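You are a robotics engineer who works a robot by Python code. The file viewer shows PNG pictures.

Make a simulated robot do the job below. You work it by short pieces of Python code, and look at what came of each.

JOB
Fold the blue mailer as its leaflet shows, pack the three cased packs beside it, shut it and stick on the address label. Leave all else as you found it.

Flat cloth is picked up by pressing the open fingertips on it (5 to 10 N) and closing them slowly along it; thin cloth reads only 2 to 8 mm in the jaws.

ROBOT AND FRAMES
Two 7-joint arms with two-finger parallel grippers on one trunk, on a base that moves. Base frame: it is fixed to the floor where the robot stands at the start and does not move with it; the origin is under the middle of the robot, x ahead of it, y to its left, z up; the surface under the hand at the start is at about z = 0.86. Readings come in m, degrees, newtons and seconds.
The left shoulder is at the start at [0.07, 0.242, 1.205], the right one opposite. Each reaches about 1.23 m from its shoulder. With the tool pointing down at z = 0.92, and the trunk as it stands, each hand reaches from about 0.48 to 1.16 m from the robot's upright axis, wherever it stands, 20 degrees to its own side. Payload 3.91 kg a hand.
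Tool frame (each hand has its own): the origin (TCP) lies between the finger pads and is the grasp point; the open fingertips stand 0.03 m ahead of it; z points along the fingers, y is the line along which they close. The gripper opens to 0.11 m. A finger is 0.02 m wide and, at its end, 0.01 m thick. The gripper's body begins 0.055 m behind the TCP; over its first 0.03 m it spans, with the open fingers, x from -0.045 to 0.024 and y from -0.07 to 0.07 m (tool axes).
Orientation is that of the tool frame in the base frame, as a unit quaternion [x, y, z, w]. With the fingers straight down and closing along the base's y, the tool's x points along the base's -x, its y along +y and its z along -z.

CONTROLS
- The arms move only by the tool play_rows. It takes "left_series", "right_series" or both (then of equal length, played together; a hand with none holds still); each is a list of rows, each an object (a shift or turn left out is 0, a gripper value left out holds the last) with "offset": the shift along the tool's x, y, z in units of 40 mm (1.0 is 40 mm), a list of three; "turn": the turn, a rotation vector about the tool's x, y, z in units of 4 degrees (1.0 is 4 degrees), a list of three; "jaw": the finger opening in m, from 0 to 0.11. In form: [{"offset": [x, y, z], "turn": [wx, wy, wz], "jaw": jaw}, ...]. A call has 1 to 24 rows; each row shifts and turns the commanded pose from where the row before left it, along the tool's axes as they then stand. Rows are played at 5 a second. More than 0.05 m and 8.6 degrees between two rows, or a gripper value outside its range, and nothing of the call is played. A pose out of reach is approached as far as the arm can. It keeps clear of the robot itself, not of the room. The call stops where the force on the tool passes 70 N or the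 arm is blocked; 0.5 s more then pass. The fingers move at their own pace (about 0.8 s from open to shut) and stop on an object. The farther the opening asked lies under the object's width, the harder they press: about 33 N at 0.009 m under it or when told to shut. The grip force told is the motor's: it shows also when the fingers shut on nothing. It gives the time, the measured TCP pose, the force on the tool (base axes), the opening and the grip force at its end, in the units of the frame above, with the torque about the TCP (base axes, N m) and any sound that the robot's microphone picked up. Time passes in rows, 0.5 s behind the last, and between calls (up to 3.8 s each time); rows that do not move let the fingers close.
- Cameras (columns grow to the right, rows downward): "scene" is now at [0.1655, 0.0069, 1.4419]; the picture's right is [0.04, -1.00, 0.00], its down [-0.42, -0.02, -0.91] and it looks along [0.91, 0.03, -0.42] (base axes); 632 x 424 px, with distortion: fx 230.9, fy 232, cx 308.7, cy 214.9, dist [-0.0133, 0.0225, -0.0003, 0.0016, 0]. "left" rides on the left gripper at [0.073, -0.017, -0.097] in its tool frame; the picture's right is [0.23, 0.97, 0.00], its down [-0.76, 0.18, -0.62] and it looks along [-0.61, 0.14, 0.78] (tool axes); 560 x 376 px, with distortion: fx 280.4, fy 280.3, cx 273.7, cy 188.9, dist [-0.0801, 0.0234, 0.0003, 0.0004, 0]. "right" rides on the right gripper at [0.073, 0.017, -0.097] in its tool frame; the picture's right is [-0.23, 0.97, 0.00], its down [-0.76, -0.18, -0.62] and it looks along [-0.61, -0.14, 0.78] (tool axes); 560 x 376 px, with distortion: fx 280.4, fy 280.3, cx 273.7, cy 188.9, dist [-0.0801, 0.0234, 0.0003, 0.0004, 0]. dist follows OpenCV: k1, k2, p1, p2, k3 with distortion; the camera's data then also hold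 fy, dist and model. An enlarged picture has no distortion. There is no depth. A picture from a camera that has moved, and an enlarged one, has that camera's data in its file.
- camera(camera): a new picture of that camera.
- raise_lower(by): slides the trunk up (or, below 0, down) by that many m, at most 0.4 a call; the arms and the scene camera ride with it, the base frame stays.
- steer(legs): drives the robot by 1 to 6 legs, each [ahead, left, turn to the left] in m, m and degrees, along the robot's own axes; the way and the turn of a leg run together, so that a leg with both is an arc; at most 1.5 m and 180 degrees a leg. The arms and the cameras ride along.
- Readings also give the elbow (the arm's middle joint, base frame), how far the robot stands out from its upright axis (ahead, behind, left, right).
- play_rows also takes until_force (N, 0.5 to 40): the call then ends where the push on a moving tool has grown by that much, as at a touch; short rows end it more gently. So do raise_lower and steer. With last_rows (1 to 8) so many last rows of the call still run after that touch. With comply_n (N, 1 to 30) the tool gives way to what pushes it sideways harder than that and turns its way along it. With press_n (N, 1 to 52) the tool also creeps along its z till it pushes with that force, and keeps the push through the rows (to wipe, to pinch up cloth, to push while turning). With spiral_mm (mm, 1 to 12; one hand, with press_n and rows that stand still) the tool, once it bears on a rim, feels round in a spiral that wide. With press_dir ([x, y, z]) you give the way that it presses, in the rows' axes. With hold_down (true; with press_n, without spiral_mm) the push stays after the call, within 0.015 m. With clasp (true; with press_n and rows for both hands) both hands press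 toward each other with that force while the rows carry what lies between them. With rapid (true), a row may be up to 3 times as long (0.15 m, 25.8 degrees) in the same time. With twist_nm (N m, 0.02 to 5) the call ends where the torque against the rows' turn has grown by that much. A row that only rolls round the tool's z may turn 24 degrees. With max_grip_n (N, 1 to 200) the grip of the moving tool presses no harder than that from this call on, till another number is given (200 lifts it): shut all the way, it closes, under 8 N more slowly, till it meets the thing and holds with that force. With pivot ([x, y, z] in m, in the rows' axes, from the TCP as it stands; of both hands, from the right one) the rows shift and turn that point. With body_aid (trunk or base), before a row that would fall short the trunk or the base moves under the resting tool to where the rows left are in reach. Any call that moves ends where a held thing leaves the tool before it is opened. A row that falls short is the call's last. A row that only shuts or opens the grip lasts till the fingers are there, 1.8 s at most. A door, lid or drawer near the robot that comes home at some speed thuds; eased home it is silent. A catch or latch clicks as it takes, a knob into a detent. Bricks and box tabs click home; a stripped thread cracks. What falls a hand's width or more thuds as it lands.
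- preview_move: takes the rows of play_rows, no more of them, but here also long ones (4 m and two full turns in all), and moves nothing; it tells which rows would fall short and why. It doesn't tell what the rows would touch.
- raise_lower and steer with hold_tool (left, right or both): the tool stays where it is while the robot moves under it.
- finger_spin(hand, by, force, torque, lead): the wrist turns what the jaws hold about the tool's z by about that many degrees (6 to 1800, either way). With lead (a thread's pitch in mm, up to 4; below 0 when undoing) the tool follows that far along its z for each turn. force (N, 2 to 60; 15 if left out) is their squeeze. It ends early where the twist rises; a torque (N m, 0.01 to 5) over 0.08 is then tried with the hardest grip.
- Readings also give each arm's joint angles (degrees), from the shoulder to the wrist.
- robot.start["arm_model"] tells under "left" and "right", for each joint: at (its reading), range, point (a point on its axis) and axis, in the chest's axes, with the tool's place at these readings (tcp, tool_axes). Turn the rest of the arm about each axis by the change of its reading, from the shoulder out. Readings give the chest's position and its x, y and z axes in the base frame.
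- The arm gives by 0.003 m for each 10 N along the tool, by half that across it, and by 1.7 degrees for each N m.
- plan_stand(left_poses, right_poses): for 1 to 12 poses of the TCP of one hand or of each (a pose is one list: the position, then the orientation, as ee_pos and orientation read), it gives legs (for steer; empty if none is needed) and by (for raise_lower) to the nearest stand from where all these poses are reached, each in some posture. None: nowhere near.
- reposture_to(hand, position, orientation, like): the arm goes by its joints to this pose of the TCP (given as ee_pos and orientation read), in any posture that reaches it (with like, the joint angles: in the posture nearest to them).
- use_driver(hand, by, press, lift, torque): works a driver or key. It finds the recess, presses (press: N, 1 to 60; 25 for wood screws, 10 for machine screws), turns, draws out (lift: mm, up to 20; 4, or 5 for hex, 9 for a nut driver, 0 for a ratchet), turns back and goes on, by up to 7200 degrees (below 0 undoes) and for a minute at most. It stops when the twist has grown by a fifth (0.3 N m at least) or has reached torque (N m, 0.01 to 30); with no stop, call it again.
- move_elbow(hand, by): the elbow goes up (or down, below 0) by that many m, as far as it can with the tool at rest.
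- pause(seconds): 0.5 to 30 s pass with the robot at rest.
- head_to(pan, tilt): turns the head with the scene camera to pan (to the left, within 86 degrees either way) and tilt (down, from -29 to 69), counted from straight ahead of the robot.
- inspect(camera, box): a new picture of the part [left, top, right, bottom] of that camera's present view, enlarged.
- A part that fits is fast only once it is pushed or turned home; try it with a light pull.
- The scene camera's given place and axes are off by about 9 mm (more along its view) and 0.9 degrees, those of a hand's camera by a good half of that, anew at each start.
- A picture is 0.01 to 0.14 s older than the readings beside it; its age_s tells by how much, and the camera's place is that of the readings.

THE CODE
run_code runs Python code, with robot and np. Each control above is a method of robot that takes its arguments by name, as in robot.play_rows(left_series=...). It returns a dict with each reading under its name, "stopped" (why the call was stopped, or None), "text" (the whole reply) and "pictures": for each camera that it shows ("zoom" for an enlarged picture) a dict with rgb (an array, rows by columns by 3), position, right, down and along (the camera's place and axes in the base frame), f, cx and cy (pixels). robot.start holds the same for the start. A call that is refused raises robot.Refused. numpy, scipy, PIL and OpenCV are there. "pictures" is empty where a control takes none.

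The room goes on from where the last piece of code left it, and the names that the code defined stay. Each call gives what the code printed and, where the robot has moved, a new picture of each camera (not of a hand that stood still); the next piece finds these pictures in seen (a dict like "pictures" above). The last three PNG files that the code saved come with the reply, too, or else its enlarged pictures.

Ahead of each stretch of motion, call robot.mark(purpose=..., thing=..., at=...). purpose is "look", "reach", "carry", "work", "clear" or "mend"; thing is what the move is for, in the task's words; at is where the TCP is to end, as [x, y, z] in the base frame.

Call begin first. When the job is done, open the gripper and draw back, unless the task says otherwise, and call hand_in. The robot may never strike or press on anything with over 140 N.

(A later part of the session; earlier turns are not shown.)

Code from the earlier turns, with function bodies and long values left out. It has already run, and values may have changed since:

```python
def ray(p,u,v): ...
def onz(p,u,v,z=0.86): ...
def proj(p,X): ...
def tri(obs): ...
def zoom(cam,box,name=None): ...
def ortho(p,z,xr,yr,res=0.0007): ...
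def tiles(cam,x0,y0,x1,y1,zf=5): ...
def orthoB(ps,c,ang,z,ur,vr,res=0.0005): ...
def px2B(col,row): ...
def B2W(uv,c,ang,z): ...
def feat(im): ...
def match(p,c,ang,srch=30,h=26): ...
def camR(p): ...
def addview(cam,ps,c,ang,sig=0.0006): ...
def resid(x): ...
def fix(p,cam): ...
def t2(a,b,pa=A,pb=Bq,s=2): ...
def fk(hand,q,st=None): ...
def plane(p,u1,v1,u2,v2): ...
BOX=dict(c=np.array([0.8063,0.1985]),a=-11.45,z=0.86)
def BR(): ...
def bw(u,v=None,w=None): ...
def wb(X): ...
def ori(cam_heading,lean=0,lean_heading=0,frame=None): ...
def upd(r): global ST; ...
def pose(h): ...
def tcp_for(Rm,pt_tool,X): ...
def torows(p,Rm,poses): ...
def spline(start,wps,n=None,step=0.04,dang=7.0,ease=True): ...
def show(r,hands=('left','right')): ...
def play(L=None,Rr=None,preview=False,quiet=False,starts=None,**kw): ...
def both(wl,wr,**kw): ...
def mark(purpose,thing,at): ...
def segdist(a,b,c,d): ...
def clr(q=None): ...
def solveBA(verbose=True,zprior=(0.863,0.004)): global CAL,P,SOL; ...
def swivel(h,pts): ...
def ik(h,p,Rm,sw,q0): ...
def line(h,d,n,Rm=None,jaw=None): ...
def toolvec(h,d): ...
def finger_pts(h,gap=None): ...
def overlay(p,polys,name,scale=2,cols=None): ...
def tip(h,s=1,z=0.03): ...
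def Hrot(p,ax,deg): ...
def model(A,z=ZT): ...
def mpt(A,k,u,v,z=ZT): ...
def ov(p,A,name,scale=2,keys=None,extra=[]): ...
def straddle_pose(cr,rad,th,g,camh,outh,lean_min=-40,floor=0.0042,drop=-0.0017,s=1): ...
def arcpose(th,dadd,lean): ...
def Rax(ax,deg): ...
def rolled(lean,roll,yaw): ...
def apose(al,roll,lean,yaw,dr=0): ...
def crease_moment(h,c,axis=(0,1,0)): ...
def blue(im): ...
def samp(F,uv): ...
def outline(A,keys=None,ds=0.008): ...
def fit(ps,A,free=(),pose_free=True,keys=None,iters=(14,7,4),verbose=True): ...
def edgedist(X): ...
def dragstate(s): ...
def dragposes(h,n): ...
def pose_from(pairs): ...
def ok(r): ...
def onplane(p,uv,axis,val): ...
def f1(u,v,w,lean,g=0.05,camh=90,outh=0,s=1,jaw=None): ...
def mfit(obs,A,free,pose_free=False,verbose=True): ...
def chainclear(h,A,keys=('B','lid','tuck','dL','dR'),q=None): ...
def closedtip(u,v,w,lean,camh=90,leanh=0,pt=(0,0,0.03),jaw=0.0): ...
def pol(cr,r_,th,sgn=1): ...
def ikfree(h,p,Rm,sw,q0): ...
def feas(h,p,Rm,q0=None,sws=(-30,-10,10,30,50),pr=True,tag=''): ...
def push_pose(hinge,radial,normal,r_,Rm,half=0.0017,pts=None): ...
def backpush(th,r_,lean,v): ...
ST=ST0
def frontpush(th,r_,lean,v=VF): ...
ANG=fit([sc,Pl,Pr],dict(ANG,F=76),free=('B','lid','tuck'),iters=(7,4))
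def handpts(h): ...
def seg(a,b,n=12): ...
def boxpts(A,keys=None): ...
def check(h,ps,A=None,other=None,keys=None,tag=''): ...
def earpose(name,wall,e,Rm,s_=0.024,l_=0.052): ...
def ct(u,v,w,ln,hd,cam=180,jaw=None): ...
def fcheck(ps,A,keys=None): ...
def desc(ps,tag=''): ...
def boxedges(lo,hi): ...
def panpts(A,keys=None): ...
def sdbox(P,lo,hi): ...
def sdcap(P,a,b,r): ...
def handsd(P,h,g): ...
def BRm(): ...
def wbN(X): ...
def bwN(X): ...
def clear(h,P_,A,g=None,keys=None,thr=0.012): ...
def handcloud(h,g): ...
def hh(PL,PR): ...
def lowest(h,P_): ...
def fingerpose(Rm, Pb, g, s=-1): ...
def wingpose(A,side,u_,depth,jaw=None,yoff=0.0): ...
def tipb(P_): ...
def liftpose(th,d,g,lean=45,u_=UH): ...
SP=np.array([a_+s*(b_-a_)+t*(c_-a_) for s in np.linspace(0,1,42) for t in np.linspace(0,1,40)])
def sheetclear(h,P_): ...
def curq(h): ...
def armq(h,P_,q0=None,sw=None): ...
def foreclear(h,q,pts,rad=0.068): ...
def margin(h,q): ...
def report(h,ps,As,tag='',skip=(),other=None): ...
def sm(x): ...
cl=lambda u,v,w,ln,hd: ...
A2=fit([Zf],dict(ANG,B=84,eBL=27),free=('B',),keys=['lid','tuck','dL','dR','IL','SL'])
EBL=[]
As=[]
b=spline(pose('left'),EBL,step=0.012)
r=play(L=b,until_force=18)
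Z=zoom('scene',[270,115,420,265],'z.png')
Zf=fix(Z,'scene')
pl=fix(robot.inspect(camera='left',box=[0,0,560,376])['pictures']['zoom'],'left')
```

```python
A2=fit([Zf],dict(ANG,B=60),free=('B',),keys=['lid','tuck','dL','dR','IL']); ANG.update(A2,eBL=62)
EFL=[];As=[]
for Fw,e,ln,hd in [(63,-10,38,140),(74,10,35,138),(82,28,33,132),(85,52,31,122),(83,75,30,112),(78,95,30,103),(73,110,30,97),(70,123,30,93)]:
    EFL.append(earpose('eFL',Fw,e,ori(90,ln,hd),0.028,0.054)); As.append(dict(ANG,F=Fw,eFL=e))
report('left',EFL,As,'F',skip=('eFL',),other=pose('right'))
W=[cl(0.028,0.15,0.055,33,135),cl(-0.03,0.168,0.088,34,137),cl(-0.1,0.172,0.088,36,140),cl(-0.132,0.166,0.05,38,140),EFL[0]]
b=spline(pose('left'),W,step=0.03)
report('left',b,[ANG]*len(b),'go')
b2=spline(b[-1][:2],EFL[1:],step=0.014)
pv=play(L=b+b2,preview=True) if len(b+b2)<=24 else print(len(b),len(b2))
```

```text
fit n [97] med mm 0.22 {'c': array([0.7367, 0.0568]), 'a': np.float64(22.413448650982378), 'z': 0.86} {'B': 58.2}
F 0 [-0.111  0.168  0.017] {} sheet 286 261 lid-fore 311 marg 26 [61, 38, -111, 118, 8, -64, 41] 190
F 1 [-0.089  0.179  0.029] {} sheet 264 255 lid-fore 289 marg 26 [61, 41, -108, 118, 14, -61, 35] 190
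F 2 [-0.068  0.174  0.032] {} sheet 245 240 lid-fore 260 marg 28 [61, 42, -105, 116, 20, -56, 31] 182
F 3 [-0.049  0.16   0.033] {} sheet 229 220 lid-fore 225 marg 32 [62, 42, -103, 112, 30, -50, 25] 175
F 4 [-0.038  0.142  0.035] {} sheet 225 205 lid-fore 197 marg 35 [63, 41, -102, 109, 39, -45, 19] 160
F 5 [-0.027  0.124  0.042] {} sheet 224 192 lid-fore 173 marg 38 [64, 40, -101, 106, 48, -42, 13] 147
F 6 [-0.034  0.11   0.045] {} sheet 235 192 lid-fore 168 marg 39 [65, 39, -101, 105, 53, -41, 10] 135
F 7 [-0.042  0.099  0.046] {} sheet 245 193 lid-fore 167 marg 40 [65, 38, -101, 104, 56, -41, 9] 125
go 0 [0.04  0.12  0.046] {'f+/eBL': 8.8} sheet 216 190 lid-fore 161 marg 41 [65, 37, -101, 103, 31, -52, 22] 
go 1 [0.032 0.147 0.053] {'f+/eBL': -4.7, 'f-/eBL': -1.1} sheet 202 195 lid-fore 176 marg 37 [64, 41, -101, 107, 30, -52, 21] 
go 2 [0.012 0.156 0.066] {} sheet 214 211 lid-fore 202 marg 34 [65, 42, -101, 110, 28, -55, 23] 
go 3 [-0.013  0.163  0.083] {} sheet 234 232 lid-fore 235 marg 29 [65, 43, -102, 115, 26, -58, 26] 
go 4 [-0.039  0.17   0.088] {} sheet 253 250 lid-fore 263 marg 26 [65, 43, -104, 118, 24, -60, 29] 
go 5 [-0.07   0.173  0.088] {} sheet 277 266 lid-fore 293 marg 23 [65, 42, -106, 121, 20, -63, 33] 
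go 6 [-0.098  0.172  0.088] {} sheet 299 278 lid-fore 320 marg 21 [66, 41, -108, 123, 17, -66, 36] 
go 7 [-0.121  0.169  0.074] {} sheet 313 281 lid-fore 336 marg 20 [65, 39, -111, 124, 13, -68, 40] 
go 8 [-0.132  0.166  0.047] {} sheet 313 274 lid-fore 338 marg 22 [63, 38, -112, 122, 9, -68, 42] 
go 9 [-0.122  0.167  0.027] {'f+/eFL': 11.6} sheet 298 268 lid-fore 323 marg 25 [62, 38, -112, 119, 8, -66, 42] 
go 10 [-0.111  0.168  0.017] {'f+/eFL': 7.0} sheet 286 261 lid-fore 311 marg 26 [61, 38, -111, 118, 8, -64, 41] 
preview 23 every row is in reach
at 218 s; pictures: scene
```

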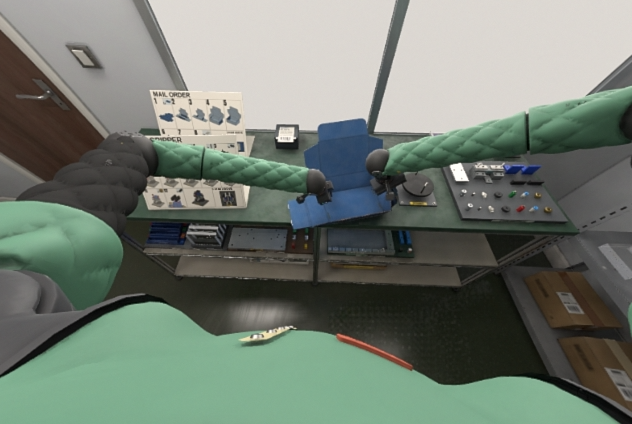

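```python
W[0]=cl(0.016,0.148,0.048,33,135)
b=spline(pose('left'),W,step=0.03)
b2=spline(b[-1][:2],EFL[1:],step=0.014)
mark('reach','front left ear',b[-1][0])
r=ok(play(L=b))
Zb_=zoom('scene',[270,115,420,265],'zb.png')
mark('work','front left ear (fold in)',b2[-1][0])
r=play(L=b2,until_force=18)
Z=zoom('scene',[270,115,420,265],'z.png'); Zf=fix(Z,'scene')
pl=fix(robot.inspect(camera='left',box=[0,0,560,376])['pictures']['zoom'],'left')
A2=fit([Zf],dict(ANG,B=58),free=('B',),keys=['lid','tuck','dL','dR','IL']); ANG.update(A2,eFL=122)
ov(Zf,ANG,'o1.png'); ov(pl,ANG,'o2.png')
```

```text
t 220.9 stopped: None
  left TCP(box) [-0.1252  0.1795  0.0409] z [ 0.4782 -0.3891 -0.7873] F(box) [ 0.3 -0.3  0.6] gap 0.0 grip 25.7 q [56.4, 39.4, -105.8, 118.8, 6.9, -66.5, 36.8] elb [0.3966, 0.6775, 1.2243]
  right TCP(box) [-0.0654 -0.1246  0.1281] z [ 0.0103 -0.5059 -0.8625] F(box) [ 0.   0.3 -1.3] gap 0.0024 grip 33.1 q [90.4, 30.3, -126.9, 101.0, -117.7, 78.8, -120.9] elb [0.5228, -0.3691, 1.4571]
  > left joints allow a turn about the tool's z of: [250.0, -220.0]
  > stops so far: 2, the hardest at 138 N
t 227.4 stopped: None
  left TCP(box) [-0.0435  0.114   0.072 ] z [ 0.0316 -0.4968 -0.8673] F(box) [ 0.9  0.3 -0.1] gap 0.0 grip 26.0 q [69.8, 37.4, -107.2, 105.9, 54.4, -38.2, 14.3] elb [0.4571, 0.6651, 1.3106]
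  right TCP(box) [-0.0653 -0.1254  0.1271] z [ 0.0106 -0.509  -0.8607] F(box) [ 1.1 -2.   1.7] gap 0.0024 grip 32.8 q [90.4, 30.2, -127.0, 101.0, -117.8, 78.8, -120.9] elb [0.5236, -0.3675, 1.4583]
  > left joints allow a turn about the tool's z of: [240.0, -220.0]
  > stops so far: 2, the hardest at 138 N
fit n [102] med mm 0.17 {'c': array([0.7363, 0.0578]), 'a': np.float64(22.61340717091865), 'z': 0.86} {'B': 57.1}
at 228 s; pictures: scene, left, z.png, o1.png, o2.png
```

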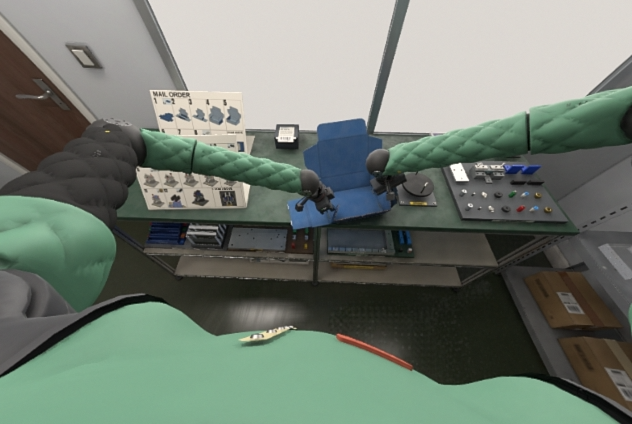

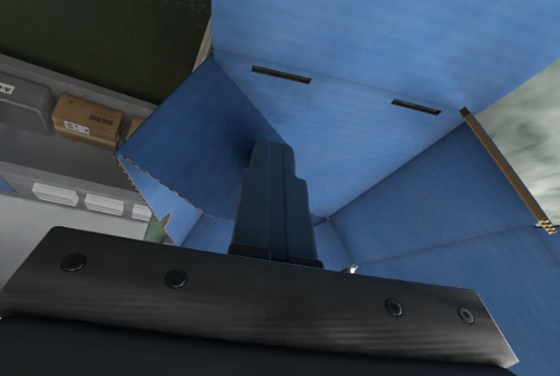

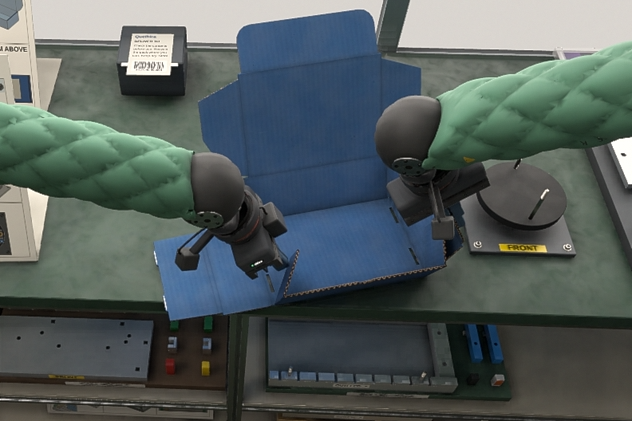

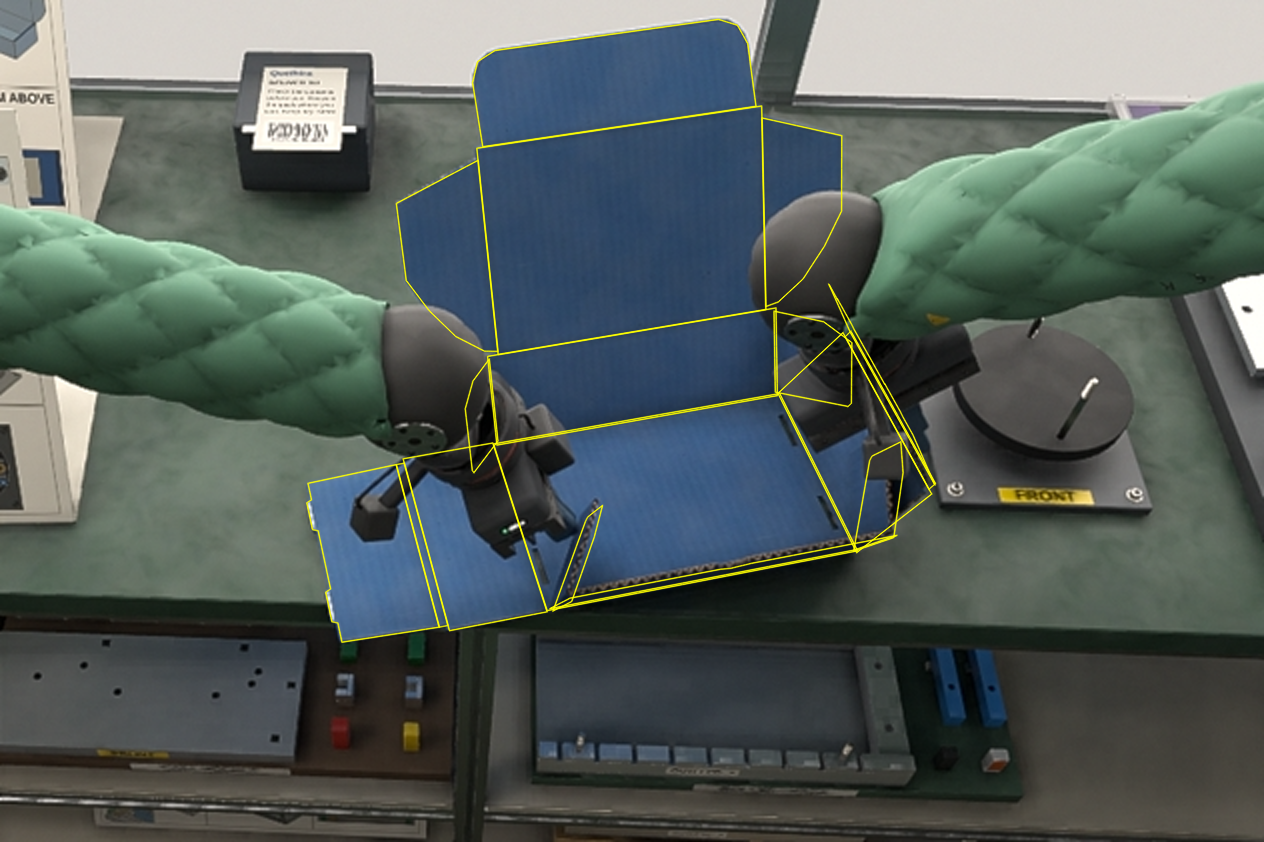

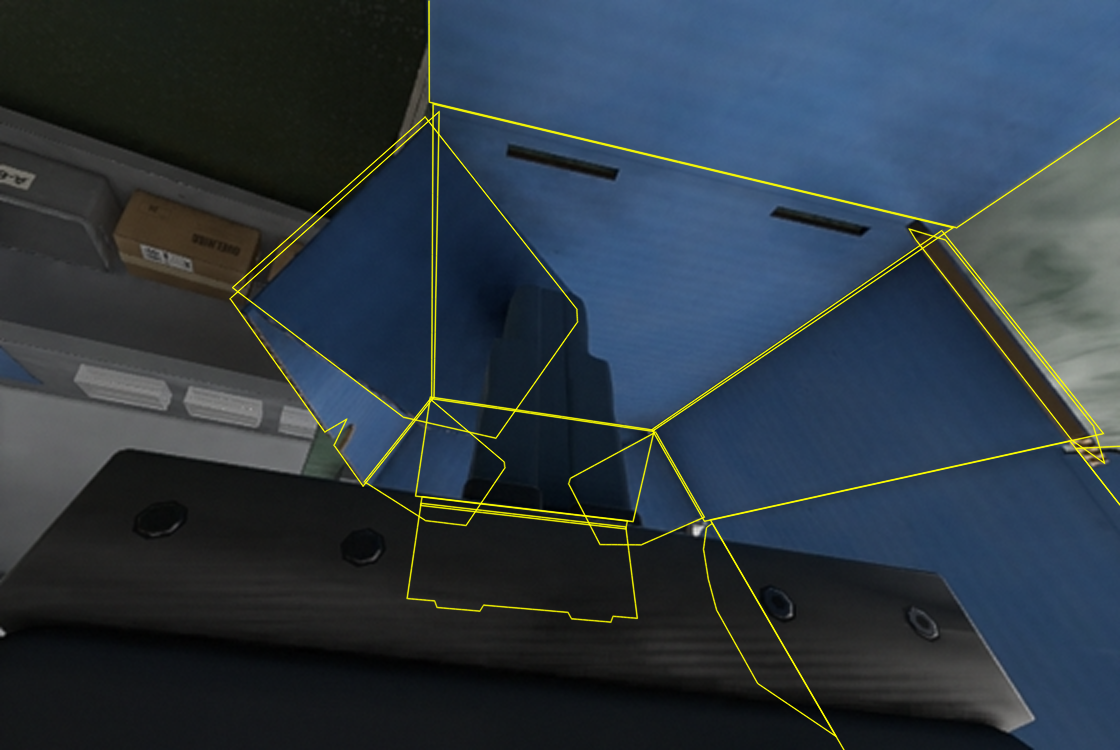

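```python
ANG.update(F=66,eFL=62,eBL=62)
c2=lambda u,v,w,ln,hd,j: ct(u,v,w,ln,hd,cam=90,jaw=j)
W=[c2(-0.03,0.155,0.052,27,92,0.0),c2(-0.012,0.172,0.088,16,90,0.0),c2(0.002,0.158,0.106,5,90,0.108),c2(0.005,0.148,0.098,0,90,0.108)]
b=spline(pose('left'),W,step=0.022)
b=[(p_,R_,0.108 if tipb((p_,R_))[2]>0.075 else 0.0) for p_,R_,j_ in b]
report('left',b,[ANG]*len(b),'go',other=pose('right'))
print([x[2] for x in b])
mark('reach','left ears (hold the walls upright)',b[-1][0])
r=ok(play(L=b,max_grip_n=200))
Z=zoom('scene',[270,115,420,265],'z.png'); Zf=fix(Z,'scene')
pl=fix(robot.inspect(camera='left',box=[0,0,560,376])['pictures']['zoom'],'left')
A2=fit([Zf],dict(ANG,B=58),free=('B',),keys=['lid','tuck','dL','dR','IL']); ANG.update(A2)
ov(Zf,ANG,'o1.png'); ov(pl,ANG,'o2.png')
```

```text
go 0 [-0.041  0.112  0.046] {'f+/eFL': 6.4, 'f-/eFL': 0.6} sheet 235 194 lid-fore 172 marg 39 [69, 38, -107, 105, 56, -38, 12] 137
go 1 [-0.036  0.134  0.048] {'f+/eFL': -2.5, 'f-/eFL': -8.2} sheet 219 190 lid-fore 173 marg 38 [69, 41, -106, 106, 58, -39, 10] 153
go 2 [-0.032  0.15   0.051] {'f+/eFL': -3.0, 'f-/eFL': -6.2} sheet 208 186 lid-fore 175 marg 37 [69, 42, -105, 107, 59, -40, 8] 164
go 3 [-0.026  0.162  0.058] {'f+/eFL': 6.4, 'f-/eFL': -1.0} sheet 205 187 lid-fore 176 marg 37 [70, 43, -105, 107, 62, -44, 6] 160
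go 4 [-0.017  0.17   0.077] {'f+/eBL': 8.4} sheet 209 192 lid-fore 179 marg 36 [72, 42, -105, 108, 66, -50, 5] 146
go 5 [-0.009  0.171  0.093] {} sheet 218 197 lid-fore 178 marg 37 [74, 41, -104, 107, 69, -57, 4] 126
go 6 [-0.001  0.162  0.105] {} sheet 234 202 lid-fore 177 marg 39 [76, 38, -104, 105, 72, -63, 4] 96
go 7 [0.004 0.153 0.104] {} sheet 247 203 lid-fore 173 marg 42 [76, 35, -105, 102, 73, -68, 4] 72
go 8 [0.005 0.148 0.098] {} sheet 254 203 lid-fore 168 marg 42 [76, 33, -105, 100, 74, -70, 4] 59
[0.0, 0.0, 0.0, 0.0, 0.108, 0.108, 0.108, 0.108, 0.108]
t 229.7 stopped: None
  left TCP(box) [0.0042 0.1473 0.1276] z [-0.0033 -0.0022 -1.    ] F(box) [ 0.6 -0.3  0.4] gap 0.1081 grip 0.1 q [82.6, 31.7, -113.0, 101.6, 77.0, -64.9, 6.7] elb [0.509, 0.6191, 1.4005]
  right TCP(box) [-0.0657 -0.126   0.126 ] z [ 0.0063 -0.505  -0.8631] F(box) [-0.6 -0.7  0. ] gap 0.0024 grip 32.8 q [90.3, 30.3, -127.0, 101.0, -117.9, 78.6, -120.8] elb [0.5219, -0.3676, 1.4589]
  > left joints allow a turn about the tool's z of: [170.0, -170.0]
  > stops so far: 2, the hardest at 138 N
fit n [87] med mm 0.2 {'c': array([0.7356, 0.0598]), 'a': np.float64(22.61978393595243), 'z': 0.86} {'B': 57.2}
at 230 s; pictures: scene, left, z.png, o1.png, o2.png
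```

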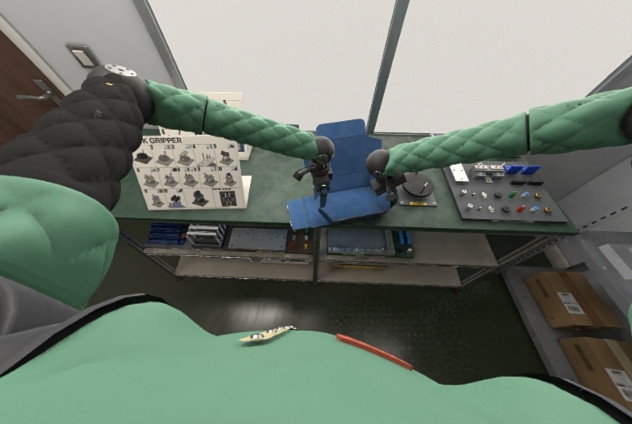

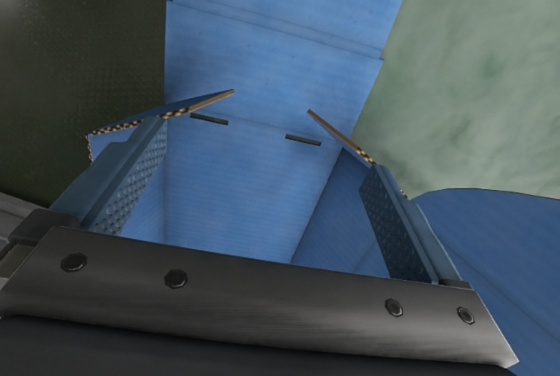

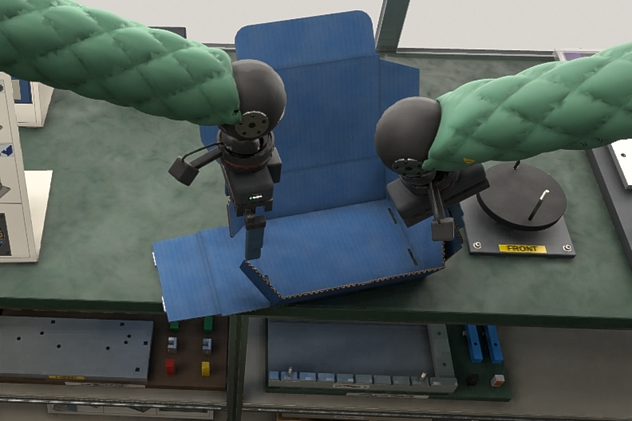

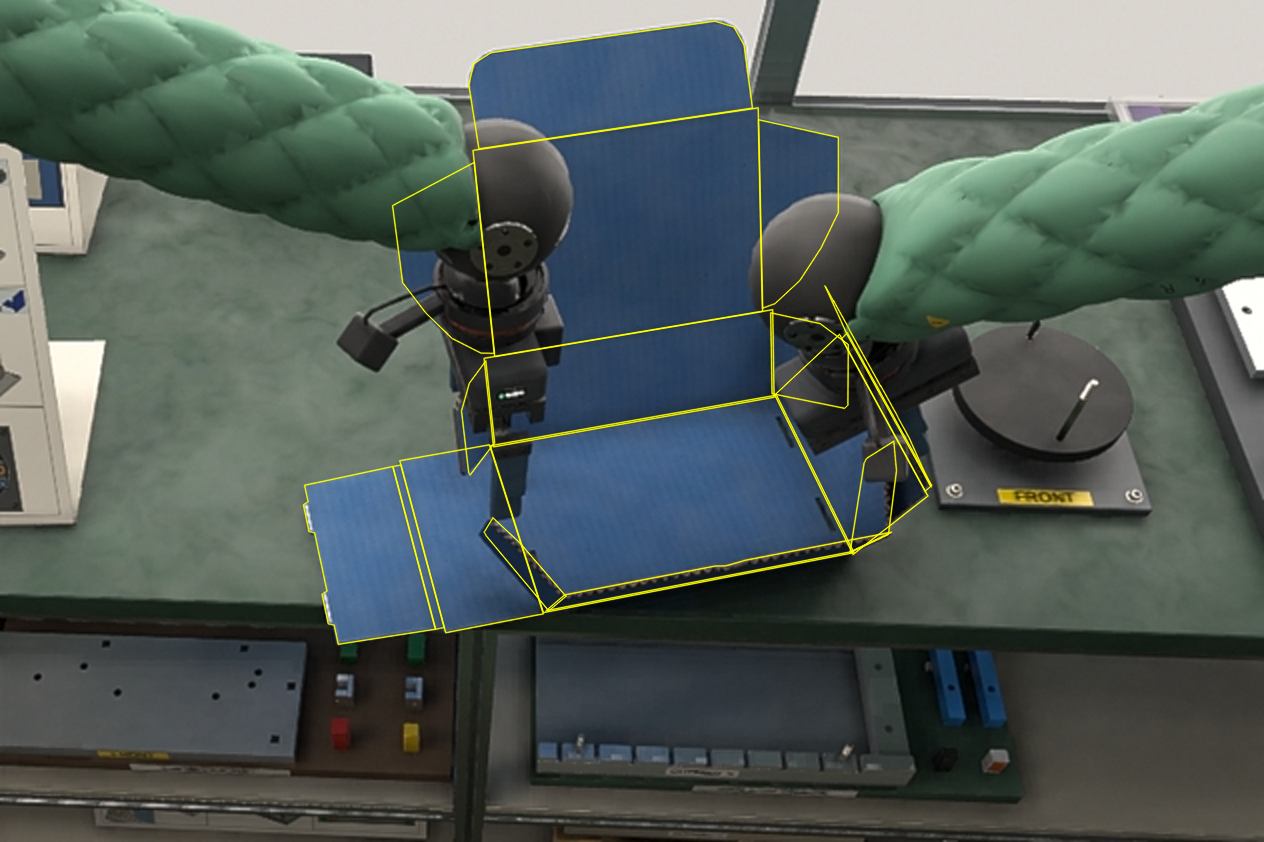

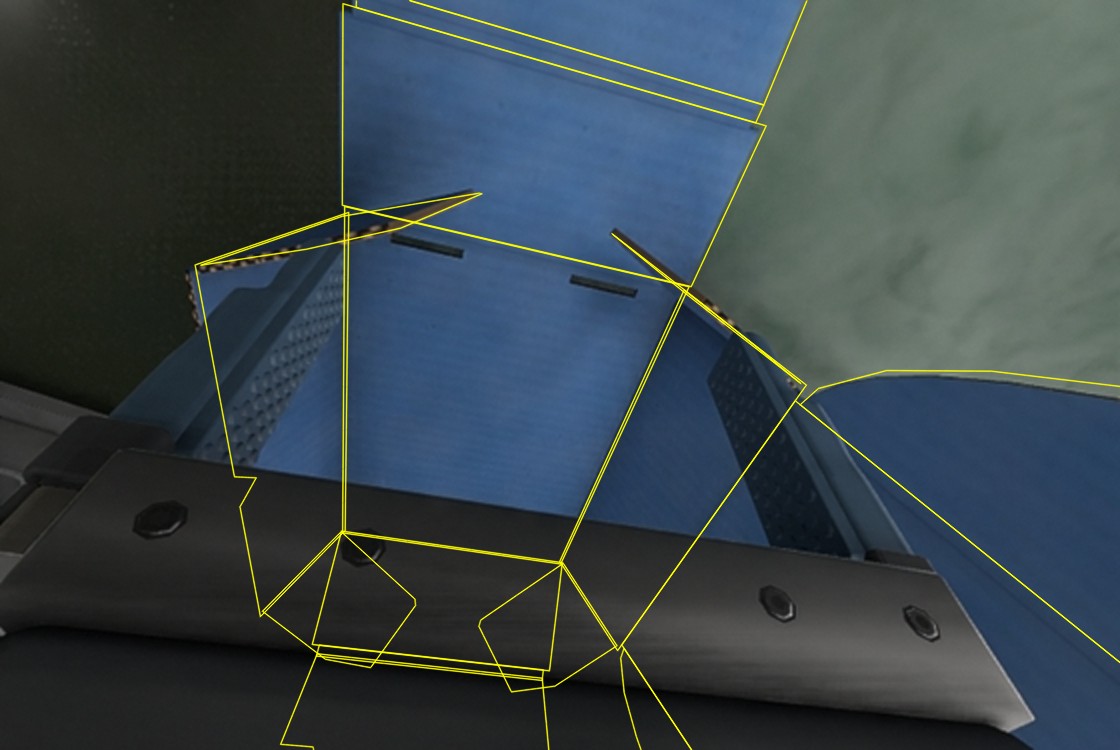

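```python
A2=mfit([(pl,'eFL',-0.086,0.192,470/2,191/2),(pl,'eFL',-0.134,0.192,383/2,230/2),(pl,'eFL',-0.150,0.118,196/2,270/2)],dict(ANG),('F','eFL'))
A2=mfit([(pl,'eBL',0.086,0.192,614/2,231/2),(pl,'eBL',0.134,0.192,690/2,296/2)],A2,('eBL',))
Ze=fix(zoom('left',[60,70,260,170],'ze.png'),'left'); ov(Ze,A2,'o2.png')
Ze2=fix(zoom('left',[280,90,440,210],'ze2.png'),'left'); ov(Ze2,A2,'o3.png')
def earpt(A,nm,l_):
    s_=np.interp(l_,[0,0.048,0.074],[0.150,0.147,0.134])
    return mpt(A,nm,(-s_ if 'F' in nm else s_),0.118+l_,0.0019)
for l_ in (0.048,0.062,0.074): print(l_,np.round(earpt(A2,'eFL',l_),4),np.round(earpt(A2,'eBL',l_),4),np.round(earpt(dict(A2,F=90,B=90),'eFL',l_),4))
```

```text
{'F': 63.6, 'eFL': 62.8} [0.7356 0.0598] 22.62 res mm [ 2.3  0.6  1.3 -1.7 -2.  -5.6]
{'eBL': 62.4} [0.7356 0.0598] 22.62 res mm [-0.2  0.1  4.9  1.8]
0.048 [-0.0714  0.14    0.0812] [0.0804 0.1403 0.0816] [-0.0371  0.14    0.0693]
0.062 [-0.0572  0.1464  0.0805] [0.0662 0.1468 0.0824] [-0.0246  0.1464  0.0623]
0.074 [-0.0449  0.1519  0.0799] [0.054  0.1524 0.0831] [-0.0139  0.1519  0.0563]
at 230 s; pictures: o2.png, ze2.png, o3.png
```

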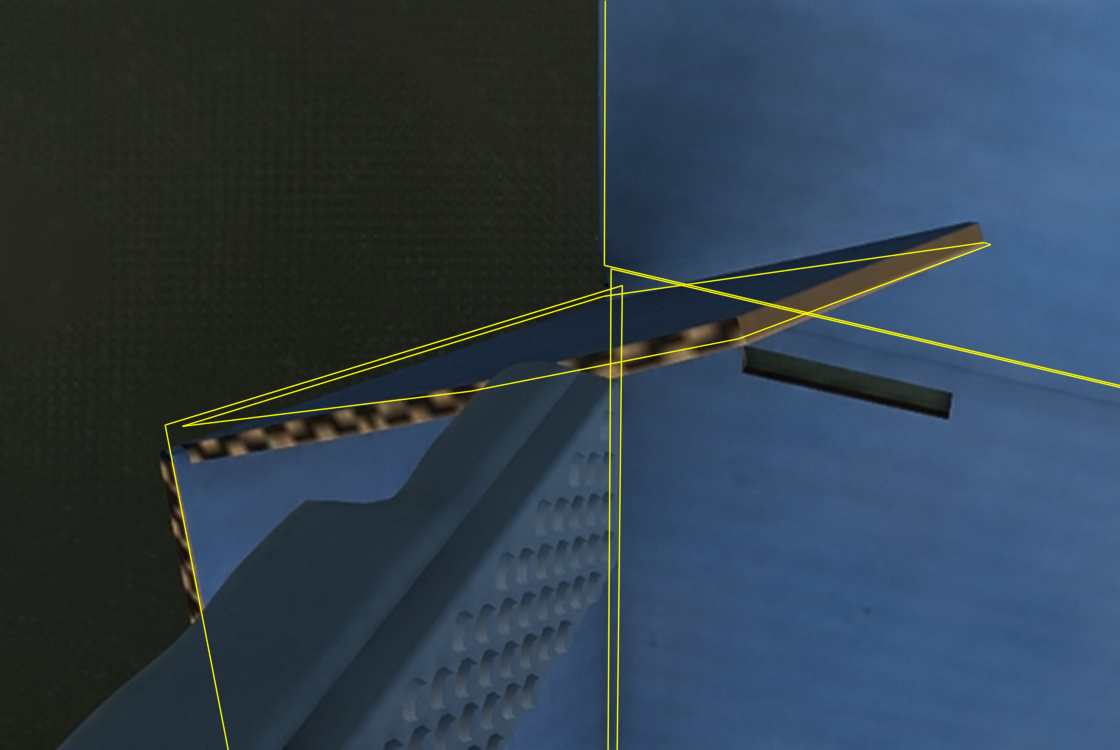

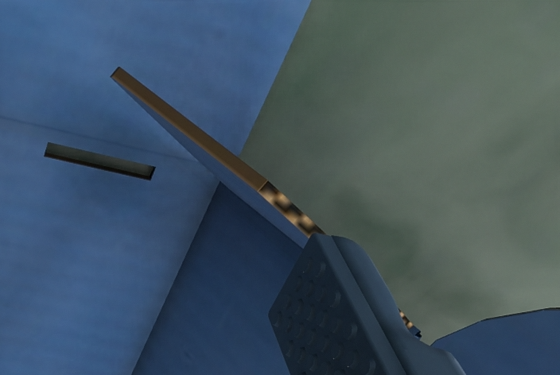

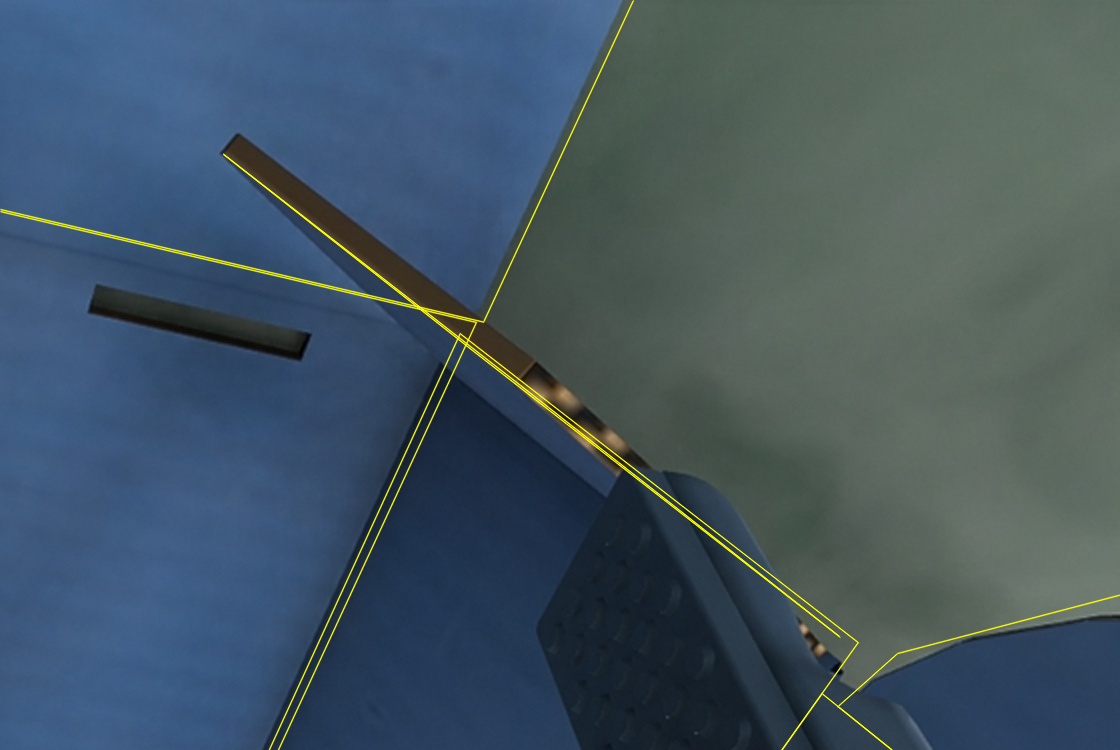

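```python
p,Rm=pose('left'); g=ST['left_finger_gap']
for x_ in (0.01,-0.01):
    for s_,pic in ((1,Ze2),(-1,Ze)):
        print(s_,x_,np.round(np.array(proj(pic,p+Rm@np.array([x_,s_*g/2,0.03])))*2,0))
# back-project observed pad corners to the tip plane
for pic,(c_,r_) in ((Ze2,(620,470)),(Ze2,(537,630)),(Ze,(612,385))):
    X=onz(pic,c_/2,r_/2,p[2]-0.03); print(np.round(Rm.T@(X-p),4))
for pic,(c_,r_) in ((Ze2,(94,288)),(Ze2,(310,333)),(Ze,(747,347)),(Ze,(951,394))):
    print('slot outer edge',np.round(wb(onz(pic,c_/2,r_/2,0.8635)),4))
Zs=fix(zoom('scene',[320,165,360,200],'zs.png'),'scene'); ov(Zs,A2,'o1.png')
print(np.round(wb(onz(Ze2,528/2,370/2,0.86+0.083)),4),np.round(wb(onz(Ze,740/2,328/2,0.86+0.080)),4))
```

```text
1 0.01 [[623. 433.]]
-1 0.01 [[628. 354.]]
1 -0.01 [[530. 606.]]
-1 -0.01 [[626. 541.]]
[0.0064 0.0554 0.0298]
[-0.0125  0.0559  0.0298]
[ 0.0064 -0.0555  0.0302]
slot outer edge [0.0242 0.1122 0.0035]
slot outer edge [0.0571 0.1128 0.0035]
slot outer edge [-0.059   0.1128  0.0035]
slot outer edge [-0.0268  0.1127  0.0035]
[0.0538 0.1524 0.083 ] [-0.0442  0.1515  0.08  ]
at 230 s; pictures: zs.png, o1.png
```

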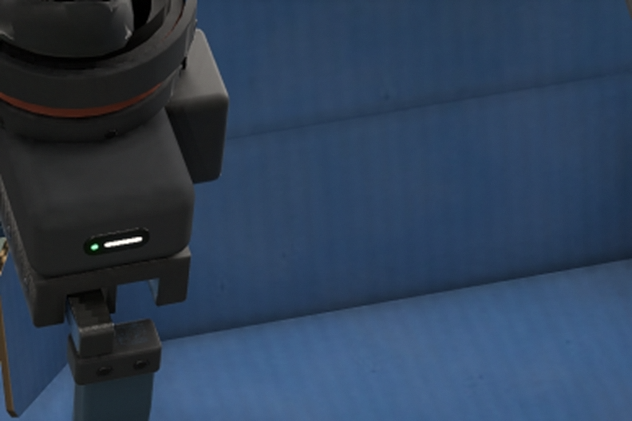

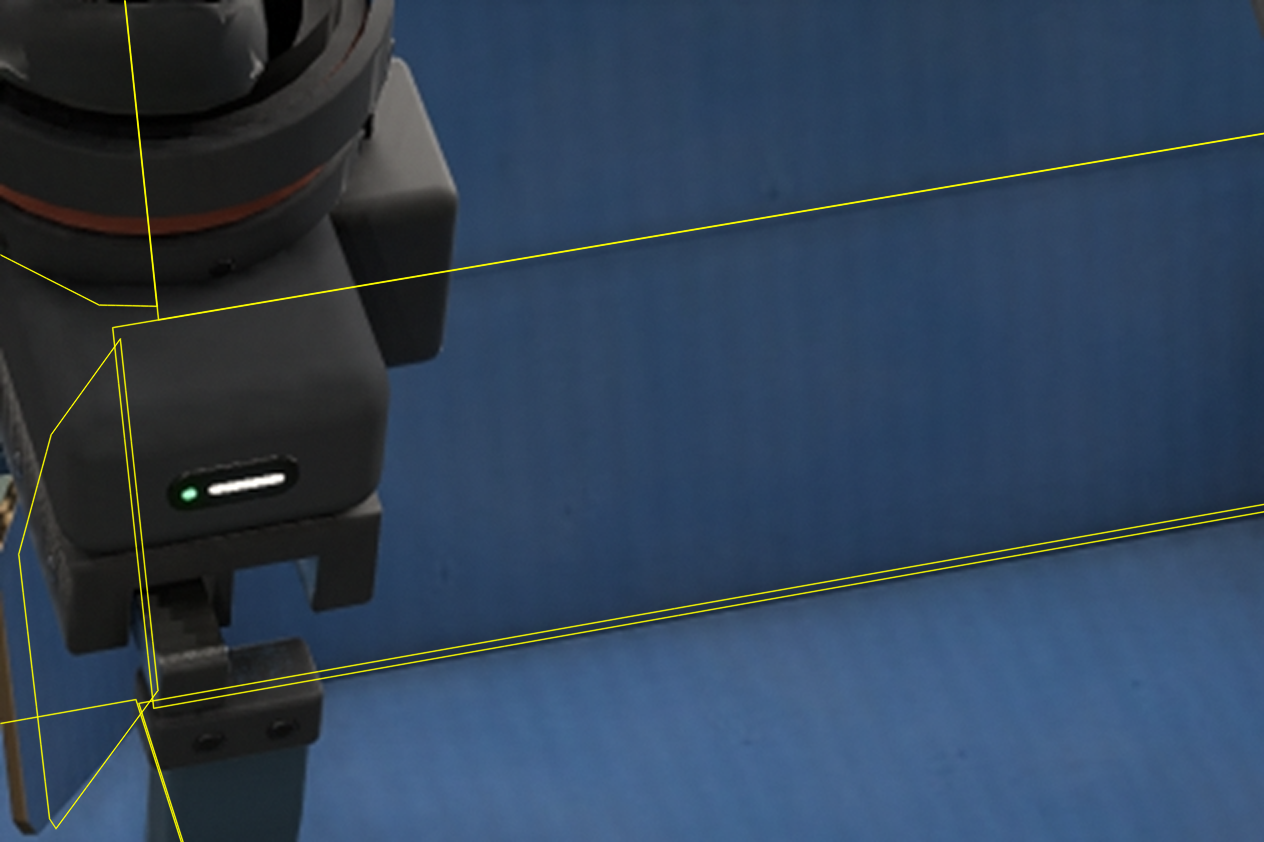

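```python
ANG.update(F=63.6,eFL=61,eBL=60)
from scipy.optimize import brentq
def u_at(nm,key,h_,l_=0.062):
    f=lambda x: earpt(dict(ANG,**{key:x}),nm,l_)[2]-h_
    x=ANG[key] if f(ANG[key])<0 else (brentq(f,ANG[key],100))
    return earpt(dict(ANG,**{key:x}),nm,l_)[0],x
hs=[0.090,0.0845,0.0825,0.081,0.0795,0.078,0.0763,0.0745,0.0725,0.0703,0.068,0.0655,0.063,0.0605]
rows=[]
for h_ in hs:
    k=np.clip((0.082-h_)/0.02,0,1)
    uf,xf=u_at('eFL','F',h_-0.0005); ub,xb=u_at('eBL','B',h_-0.0005)
    uf+=0.002+0.002*k; ub-=0.002+0.002*k
    rows.append(((uf+ub)/2,h_,min(0.11,ub-uf-0.01),xf,xb))
print(np.round(rows,4))
b=[c2(u_,0.1505,h_,0,90,g_) for u_,h_,g_,_,_ in rows]
js=[x[2] for x in b]; js=[0.108,0.108]+[max(0.034,j) for j in js[2:]]
for i in range(1,len(js)):
    if 0<abs(js[i]-js[i-1])<0.0031: js[i]=js[i-1]
b=[(p_,R_,float(j)) for (p_,R_,_),j in zip(b,js)]
print(np.round(js,4), clear('left',b[-1],dict(ANG,F=90,B=90),thr=0.025), hh(b[-1],pose('right')), clear('right',pose('right'),dict(ANG,F=90,B=90,eFR=89,eBR=89)))
mark('work','left ears (hold the walls upright)',b[-1][0])
r=play(L=b,until_force=7)
Z=zoom('scene',[270,115,420,265],'z.png'); Zf=fix(Z,'scene')
pl=fix(robot.inspect(camera='left',box=[0,0,560,376])['pictures']['zoom'],'left')
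A=dict(ANG,F=88,B=88,eFR=88,eBR=88)
ov(Zf,A,'o1.png'); ov(pl,A,'o2.png')
```

```text
[[ 0.0046  0.09    0.11   63.6    57.2   ]
 [ 0.0046  0.0845  0.11   63.6    57.2   ]
 [ 0.0046  0.0825  0.11   63.6    57.2   ]
 [ 0.0015  0.081   0.1047 63.6    61.7753]
 [ 0.0006  0.0795  0.0954 66.28   65.7777]
 [ 0.0005  0.078   0.0866 69.4125 69.0383]
 [ 0.0004  0.0763  0.0781 72.5013 72.221 ]
 [ 0.0004  0.0745  0.0702 75.4146 75.2039]
 [ 0.0004  0.0725  0.0624 78.3473 78.1937]
 [ 0.0003  0.0703  0.0548 81.3015 81.1959]
 [ 0.0003  0.068   0.0477 84.1596 84.0936]
 [ 0.0003  0.0655  0.0406 87.0594 87.0282]
 [ 0.0003  0.063   0.0342 89.7881 89.7859]
 [ 0.0003  0.0605  0.0286 92.3781 92.4008]]
[0.108  0.108  0.108  0.1047 0.0954 0.0866 0.0781 0.0702 0.0624 0.0548 0.0477 0.0406 0.0342 0.0342] {'body/lid': np.float64(20.4), 'body/tuck': np.float64(23.0), 'f-/eFL': np.float64(-2.4), 'f+/eBL': np.float64(-2.4), 'body/dL': np.float64(20.4)} 61 {'f+/IR': np.float64(0.5), 'f-/IR': np.float64(-3.9)}
t 232.3 stopped: stopped in row 10 (left hand): the force on the tool changed by as much as was asked; the commanded pose now lies on the row's line, as far along as the tool got
  left TCP(box) [0.0015 0.1499 0.1046] z [ 0.0028 -0.0006 -1.    ] F(box) [1.  0.2 0. ] gap 0.0551 grip 0.1 q [81.8, 31.4, -114.2, 101.1, 75.8, -63.7, 6.7] elb [0.5123, 0.6161, 1.396]
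  right TCP(box) [-0.0663 -0.1293  0.1273] z [ 0.012  -0.5075 -0.8616] F(box) [-0.2  0.7  0.6] gap 0.0024 grip 32.7 q [90.5, 30.4, -126.9, 101.3, -117.8, 78.7, -121.0] elb [0.524, -0.3691, 1.4568]
  > left joints allow a turn about the tool's z of: [180.0, -170.0]
  > stops so far: 2, the hardest at 138 N
  > stopped in row 10 (left hand): the force on the tool changed by as much as was asked; the commanded pose now lies on the row's line, as far along as the tool got
at 232 s; pictures: scene, left, z.png, o1.png, o2.png
```

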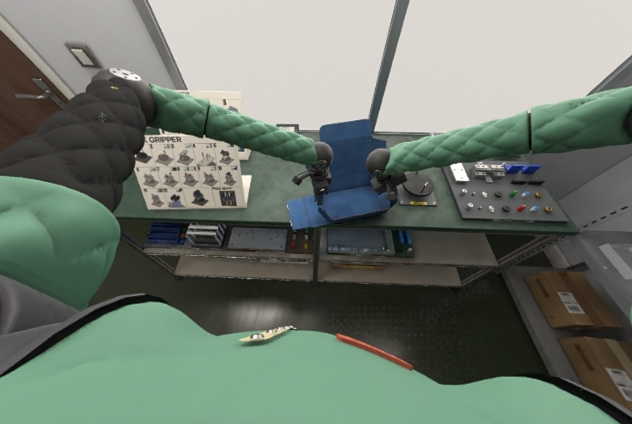

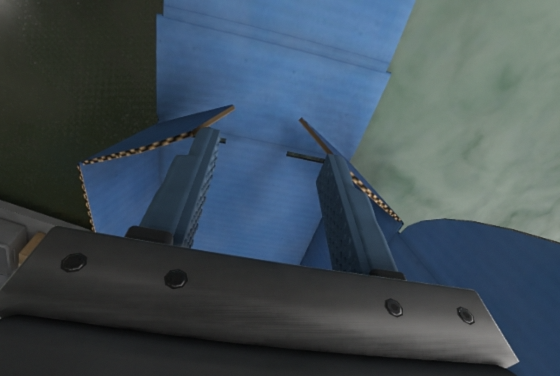

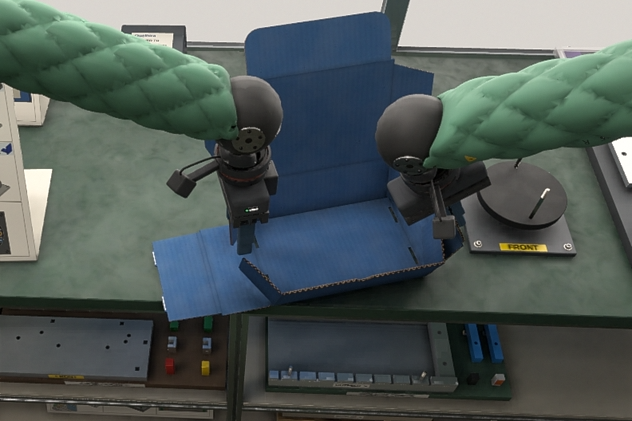

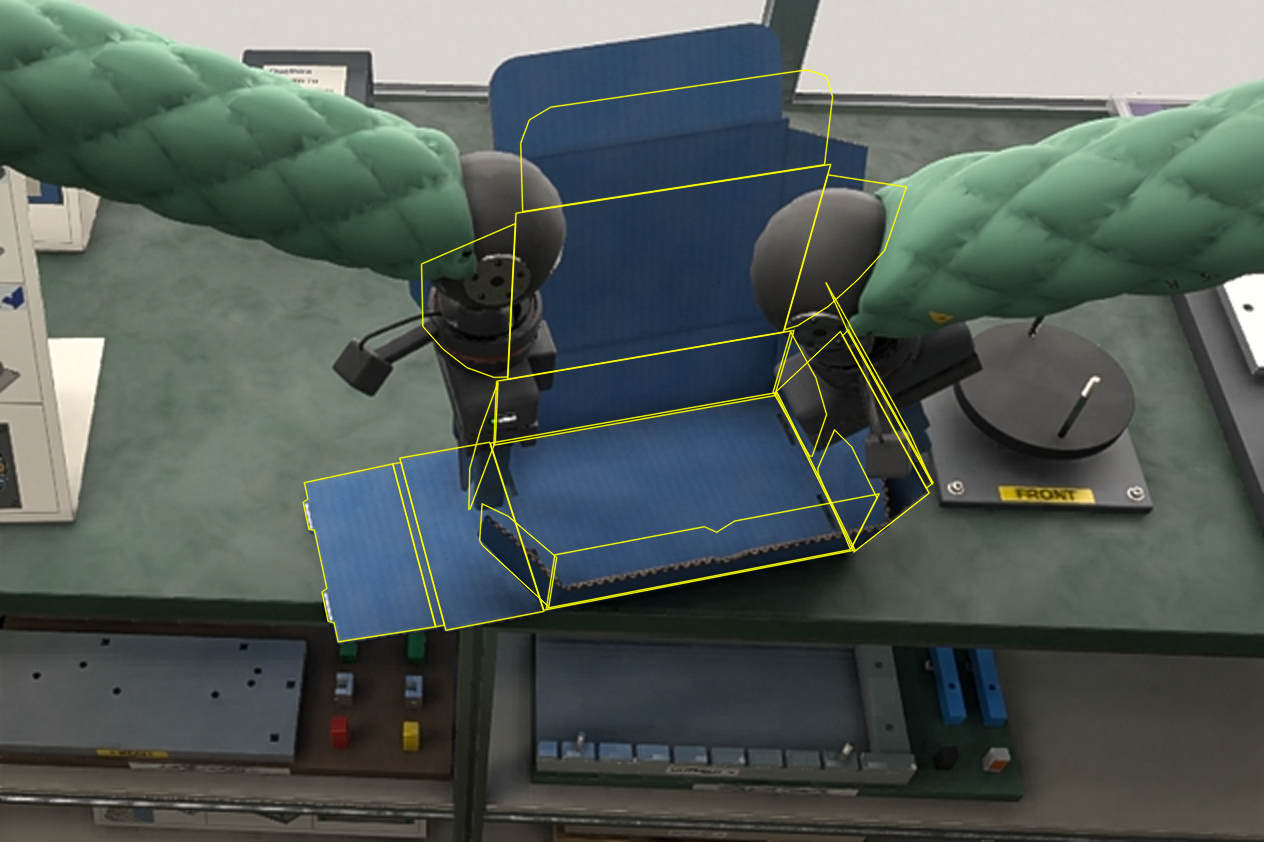

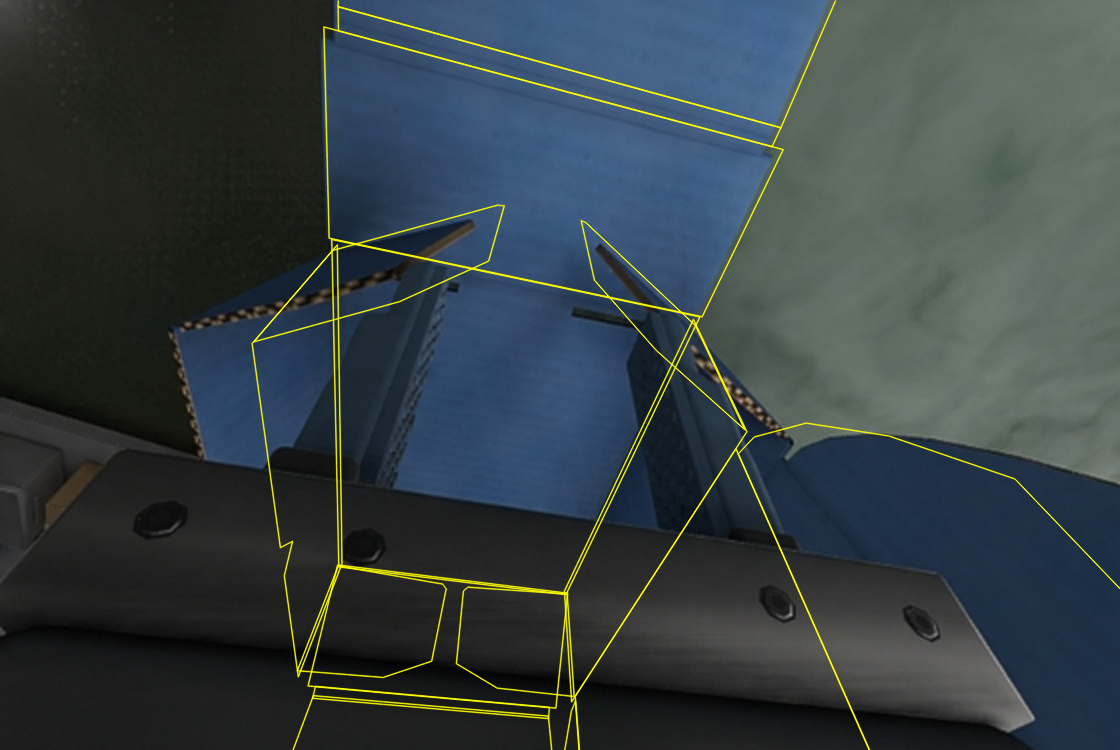

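```python
print(ST['right_ee_pos'],ST['right_moment'])
A2=fit([Zf],dict(ANG,B=69),free=('B',),keys=['lid','tuck','dL','dR','IL']); ANG.update(A2)
A2=mfit([(pl,'eFL',-0.086,0.192,472/2,223/2),(pl,'eFL',-0.134,0.192,404/2,270/2),(pl,'eFL',-0.150,0.118,178/2,330/2)],dict(ANG,F=70),('F','eFL'))
Ze=fix(zoom('left',[150,90,400,230],'ze.png'),'left'); ov(Ze,A2,'o2.png')
pr=fix(robot.inspect(camera='right',box=[200,0,560,280])['pictures']['zoom'],'right'); ov(pr,dict(A2,eFR=72,eBR=72),'o3.png')
Zs=fix(zoom('scene',[310,185,350,230],'zs.png'),'scene')
```

```text
[0.7241, -0.085, 0.9873] [0.08, 0.03, 0.01]
fit n [82] med mm 0.24 {'c': array([0.7354, 0.06  ]), 'a': np.float64(22.881598807716916), 'z': 0.86} {'B': 71.2}
{'F': 69.9, 'eFL': 62.2} [0.7354 0.06  ] 22.88 res mm [ 3.  -0.7 -0.2  0.3  0.1 -5.3]
at 232 s; pictures: o2.png, o3.png, zs.png
```

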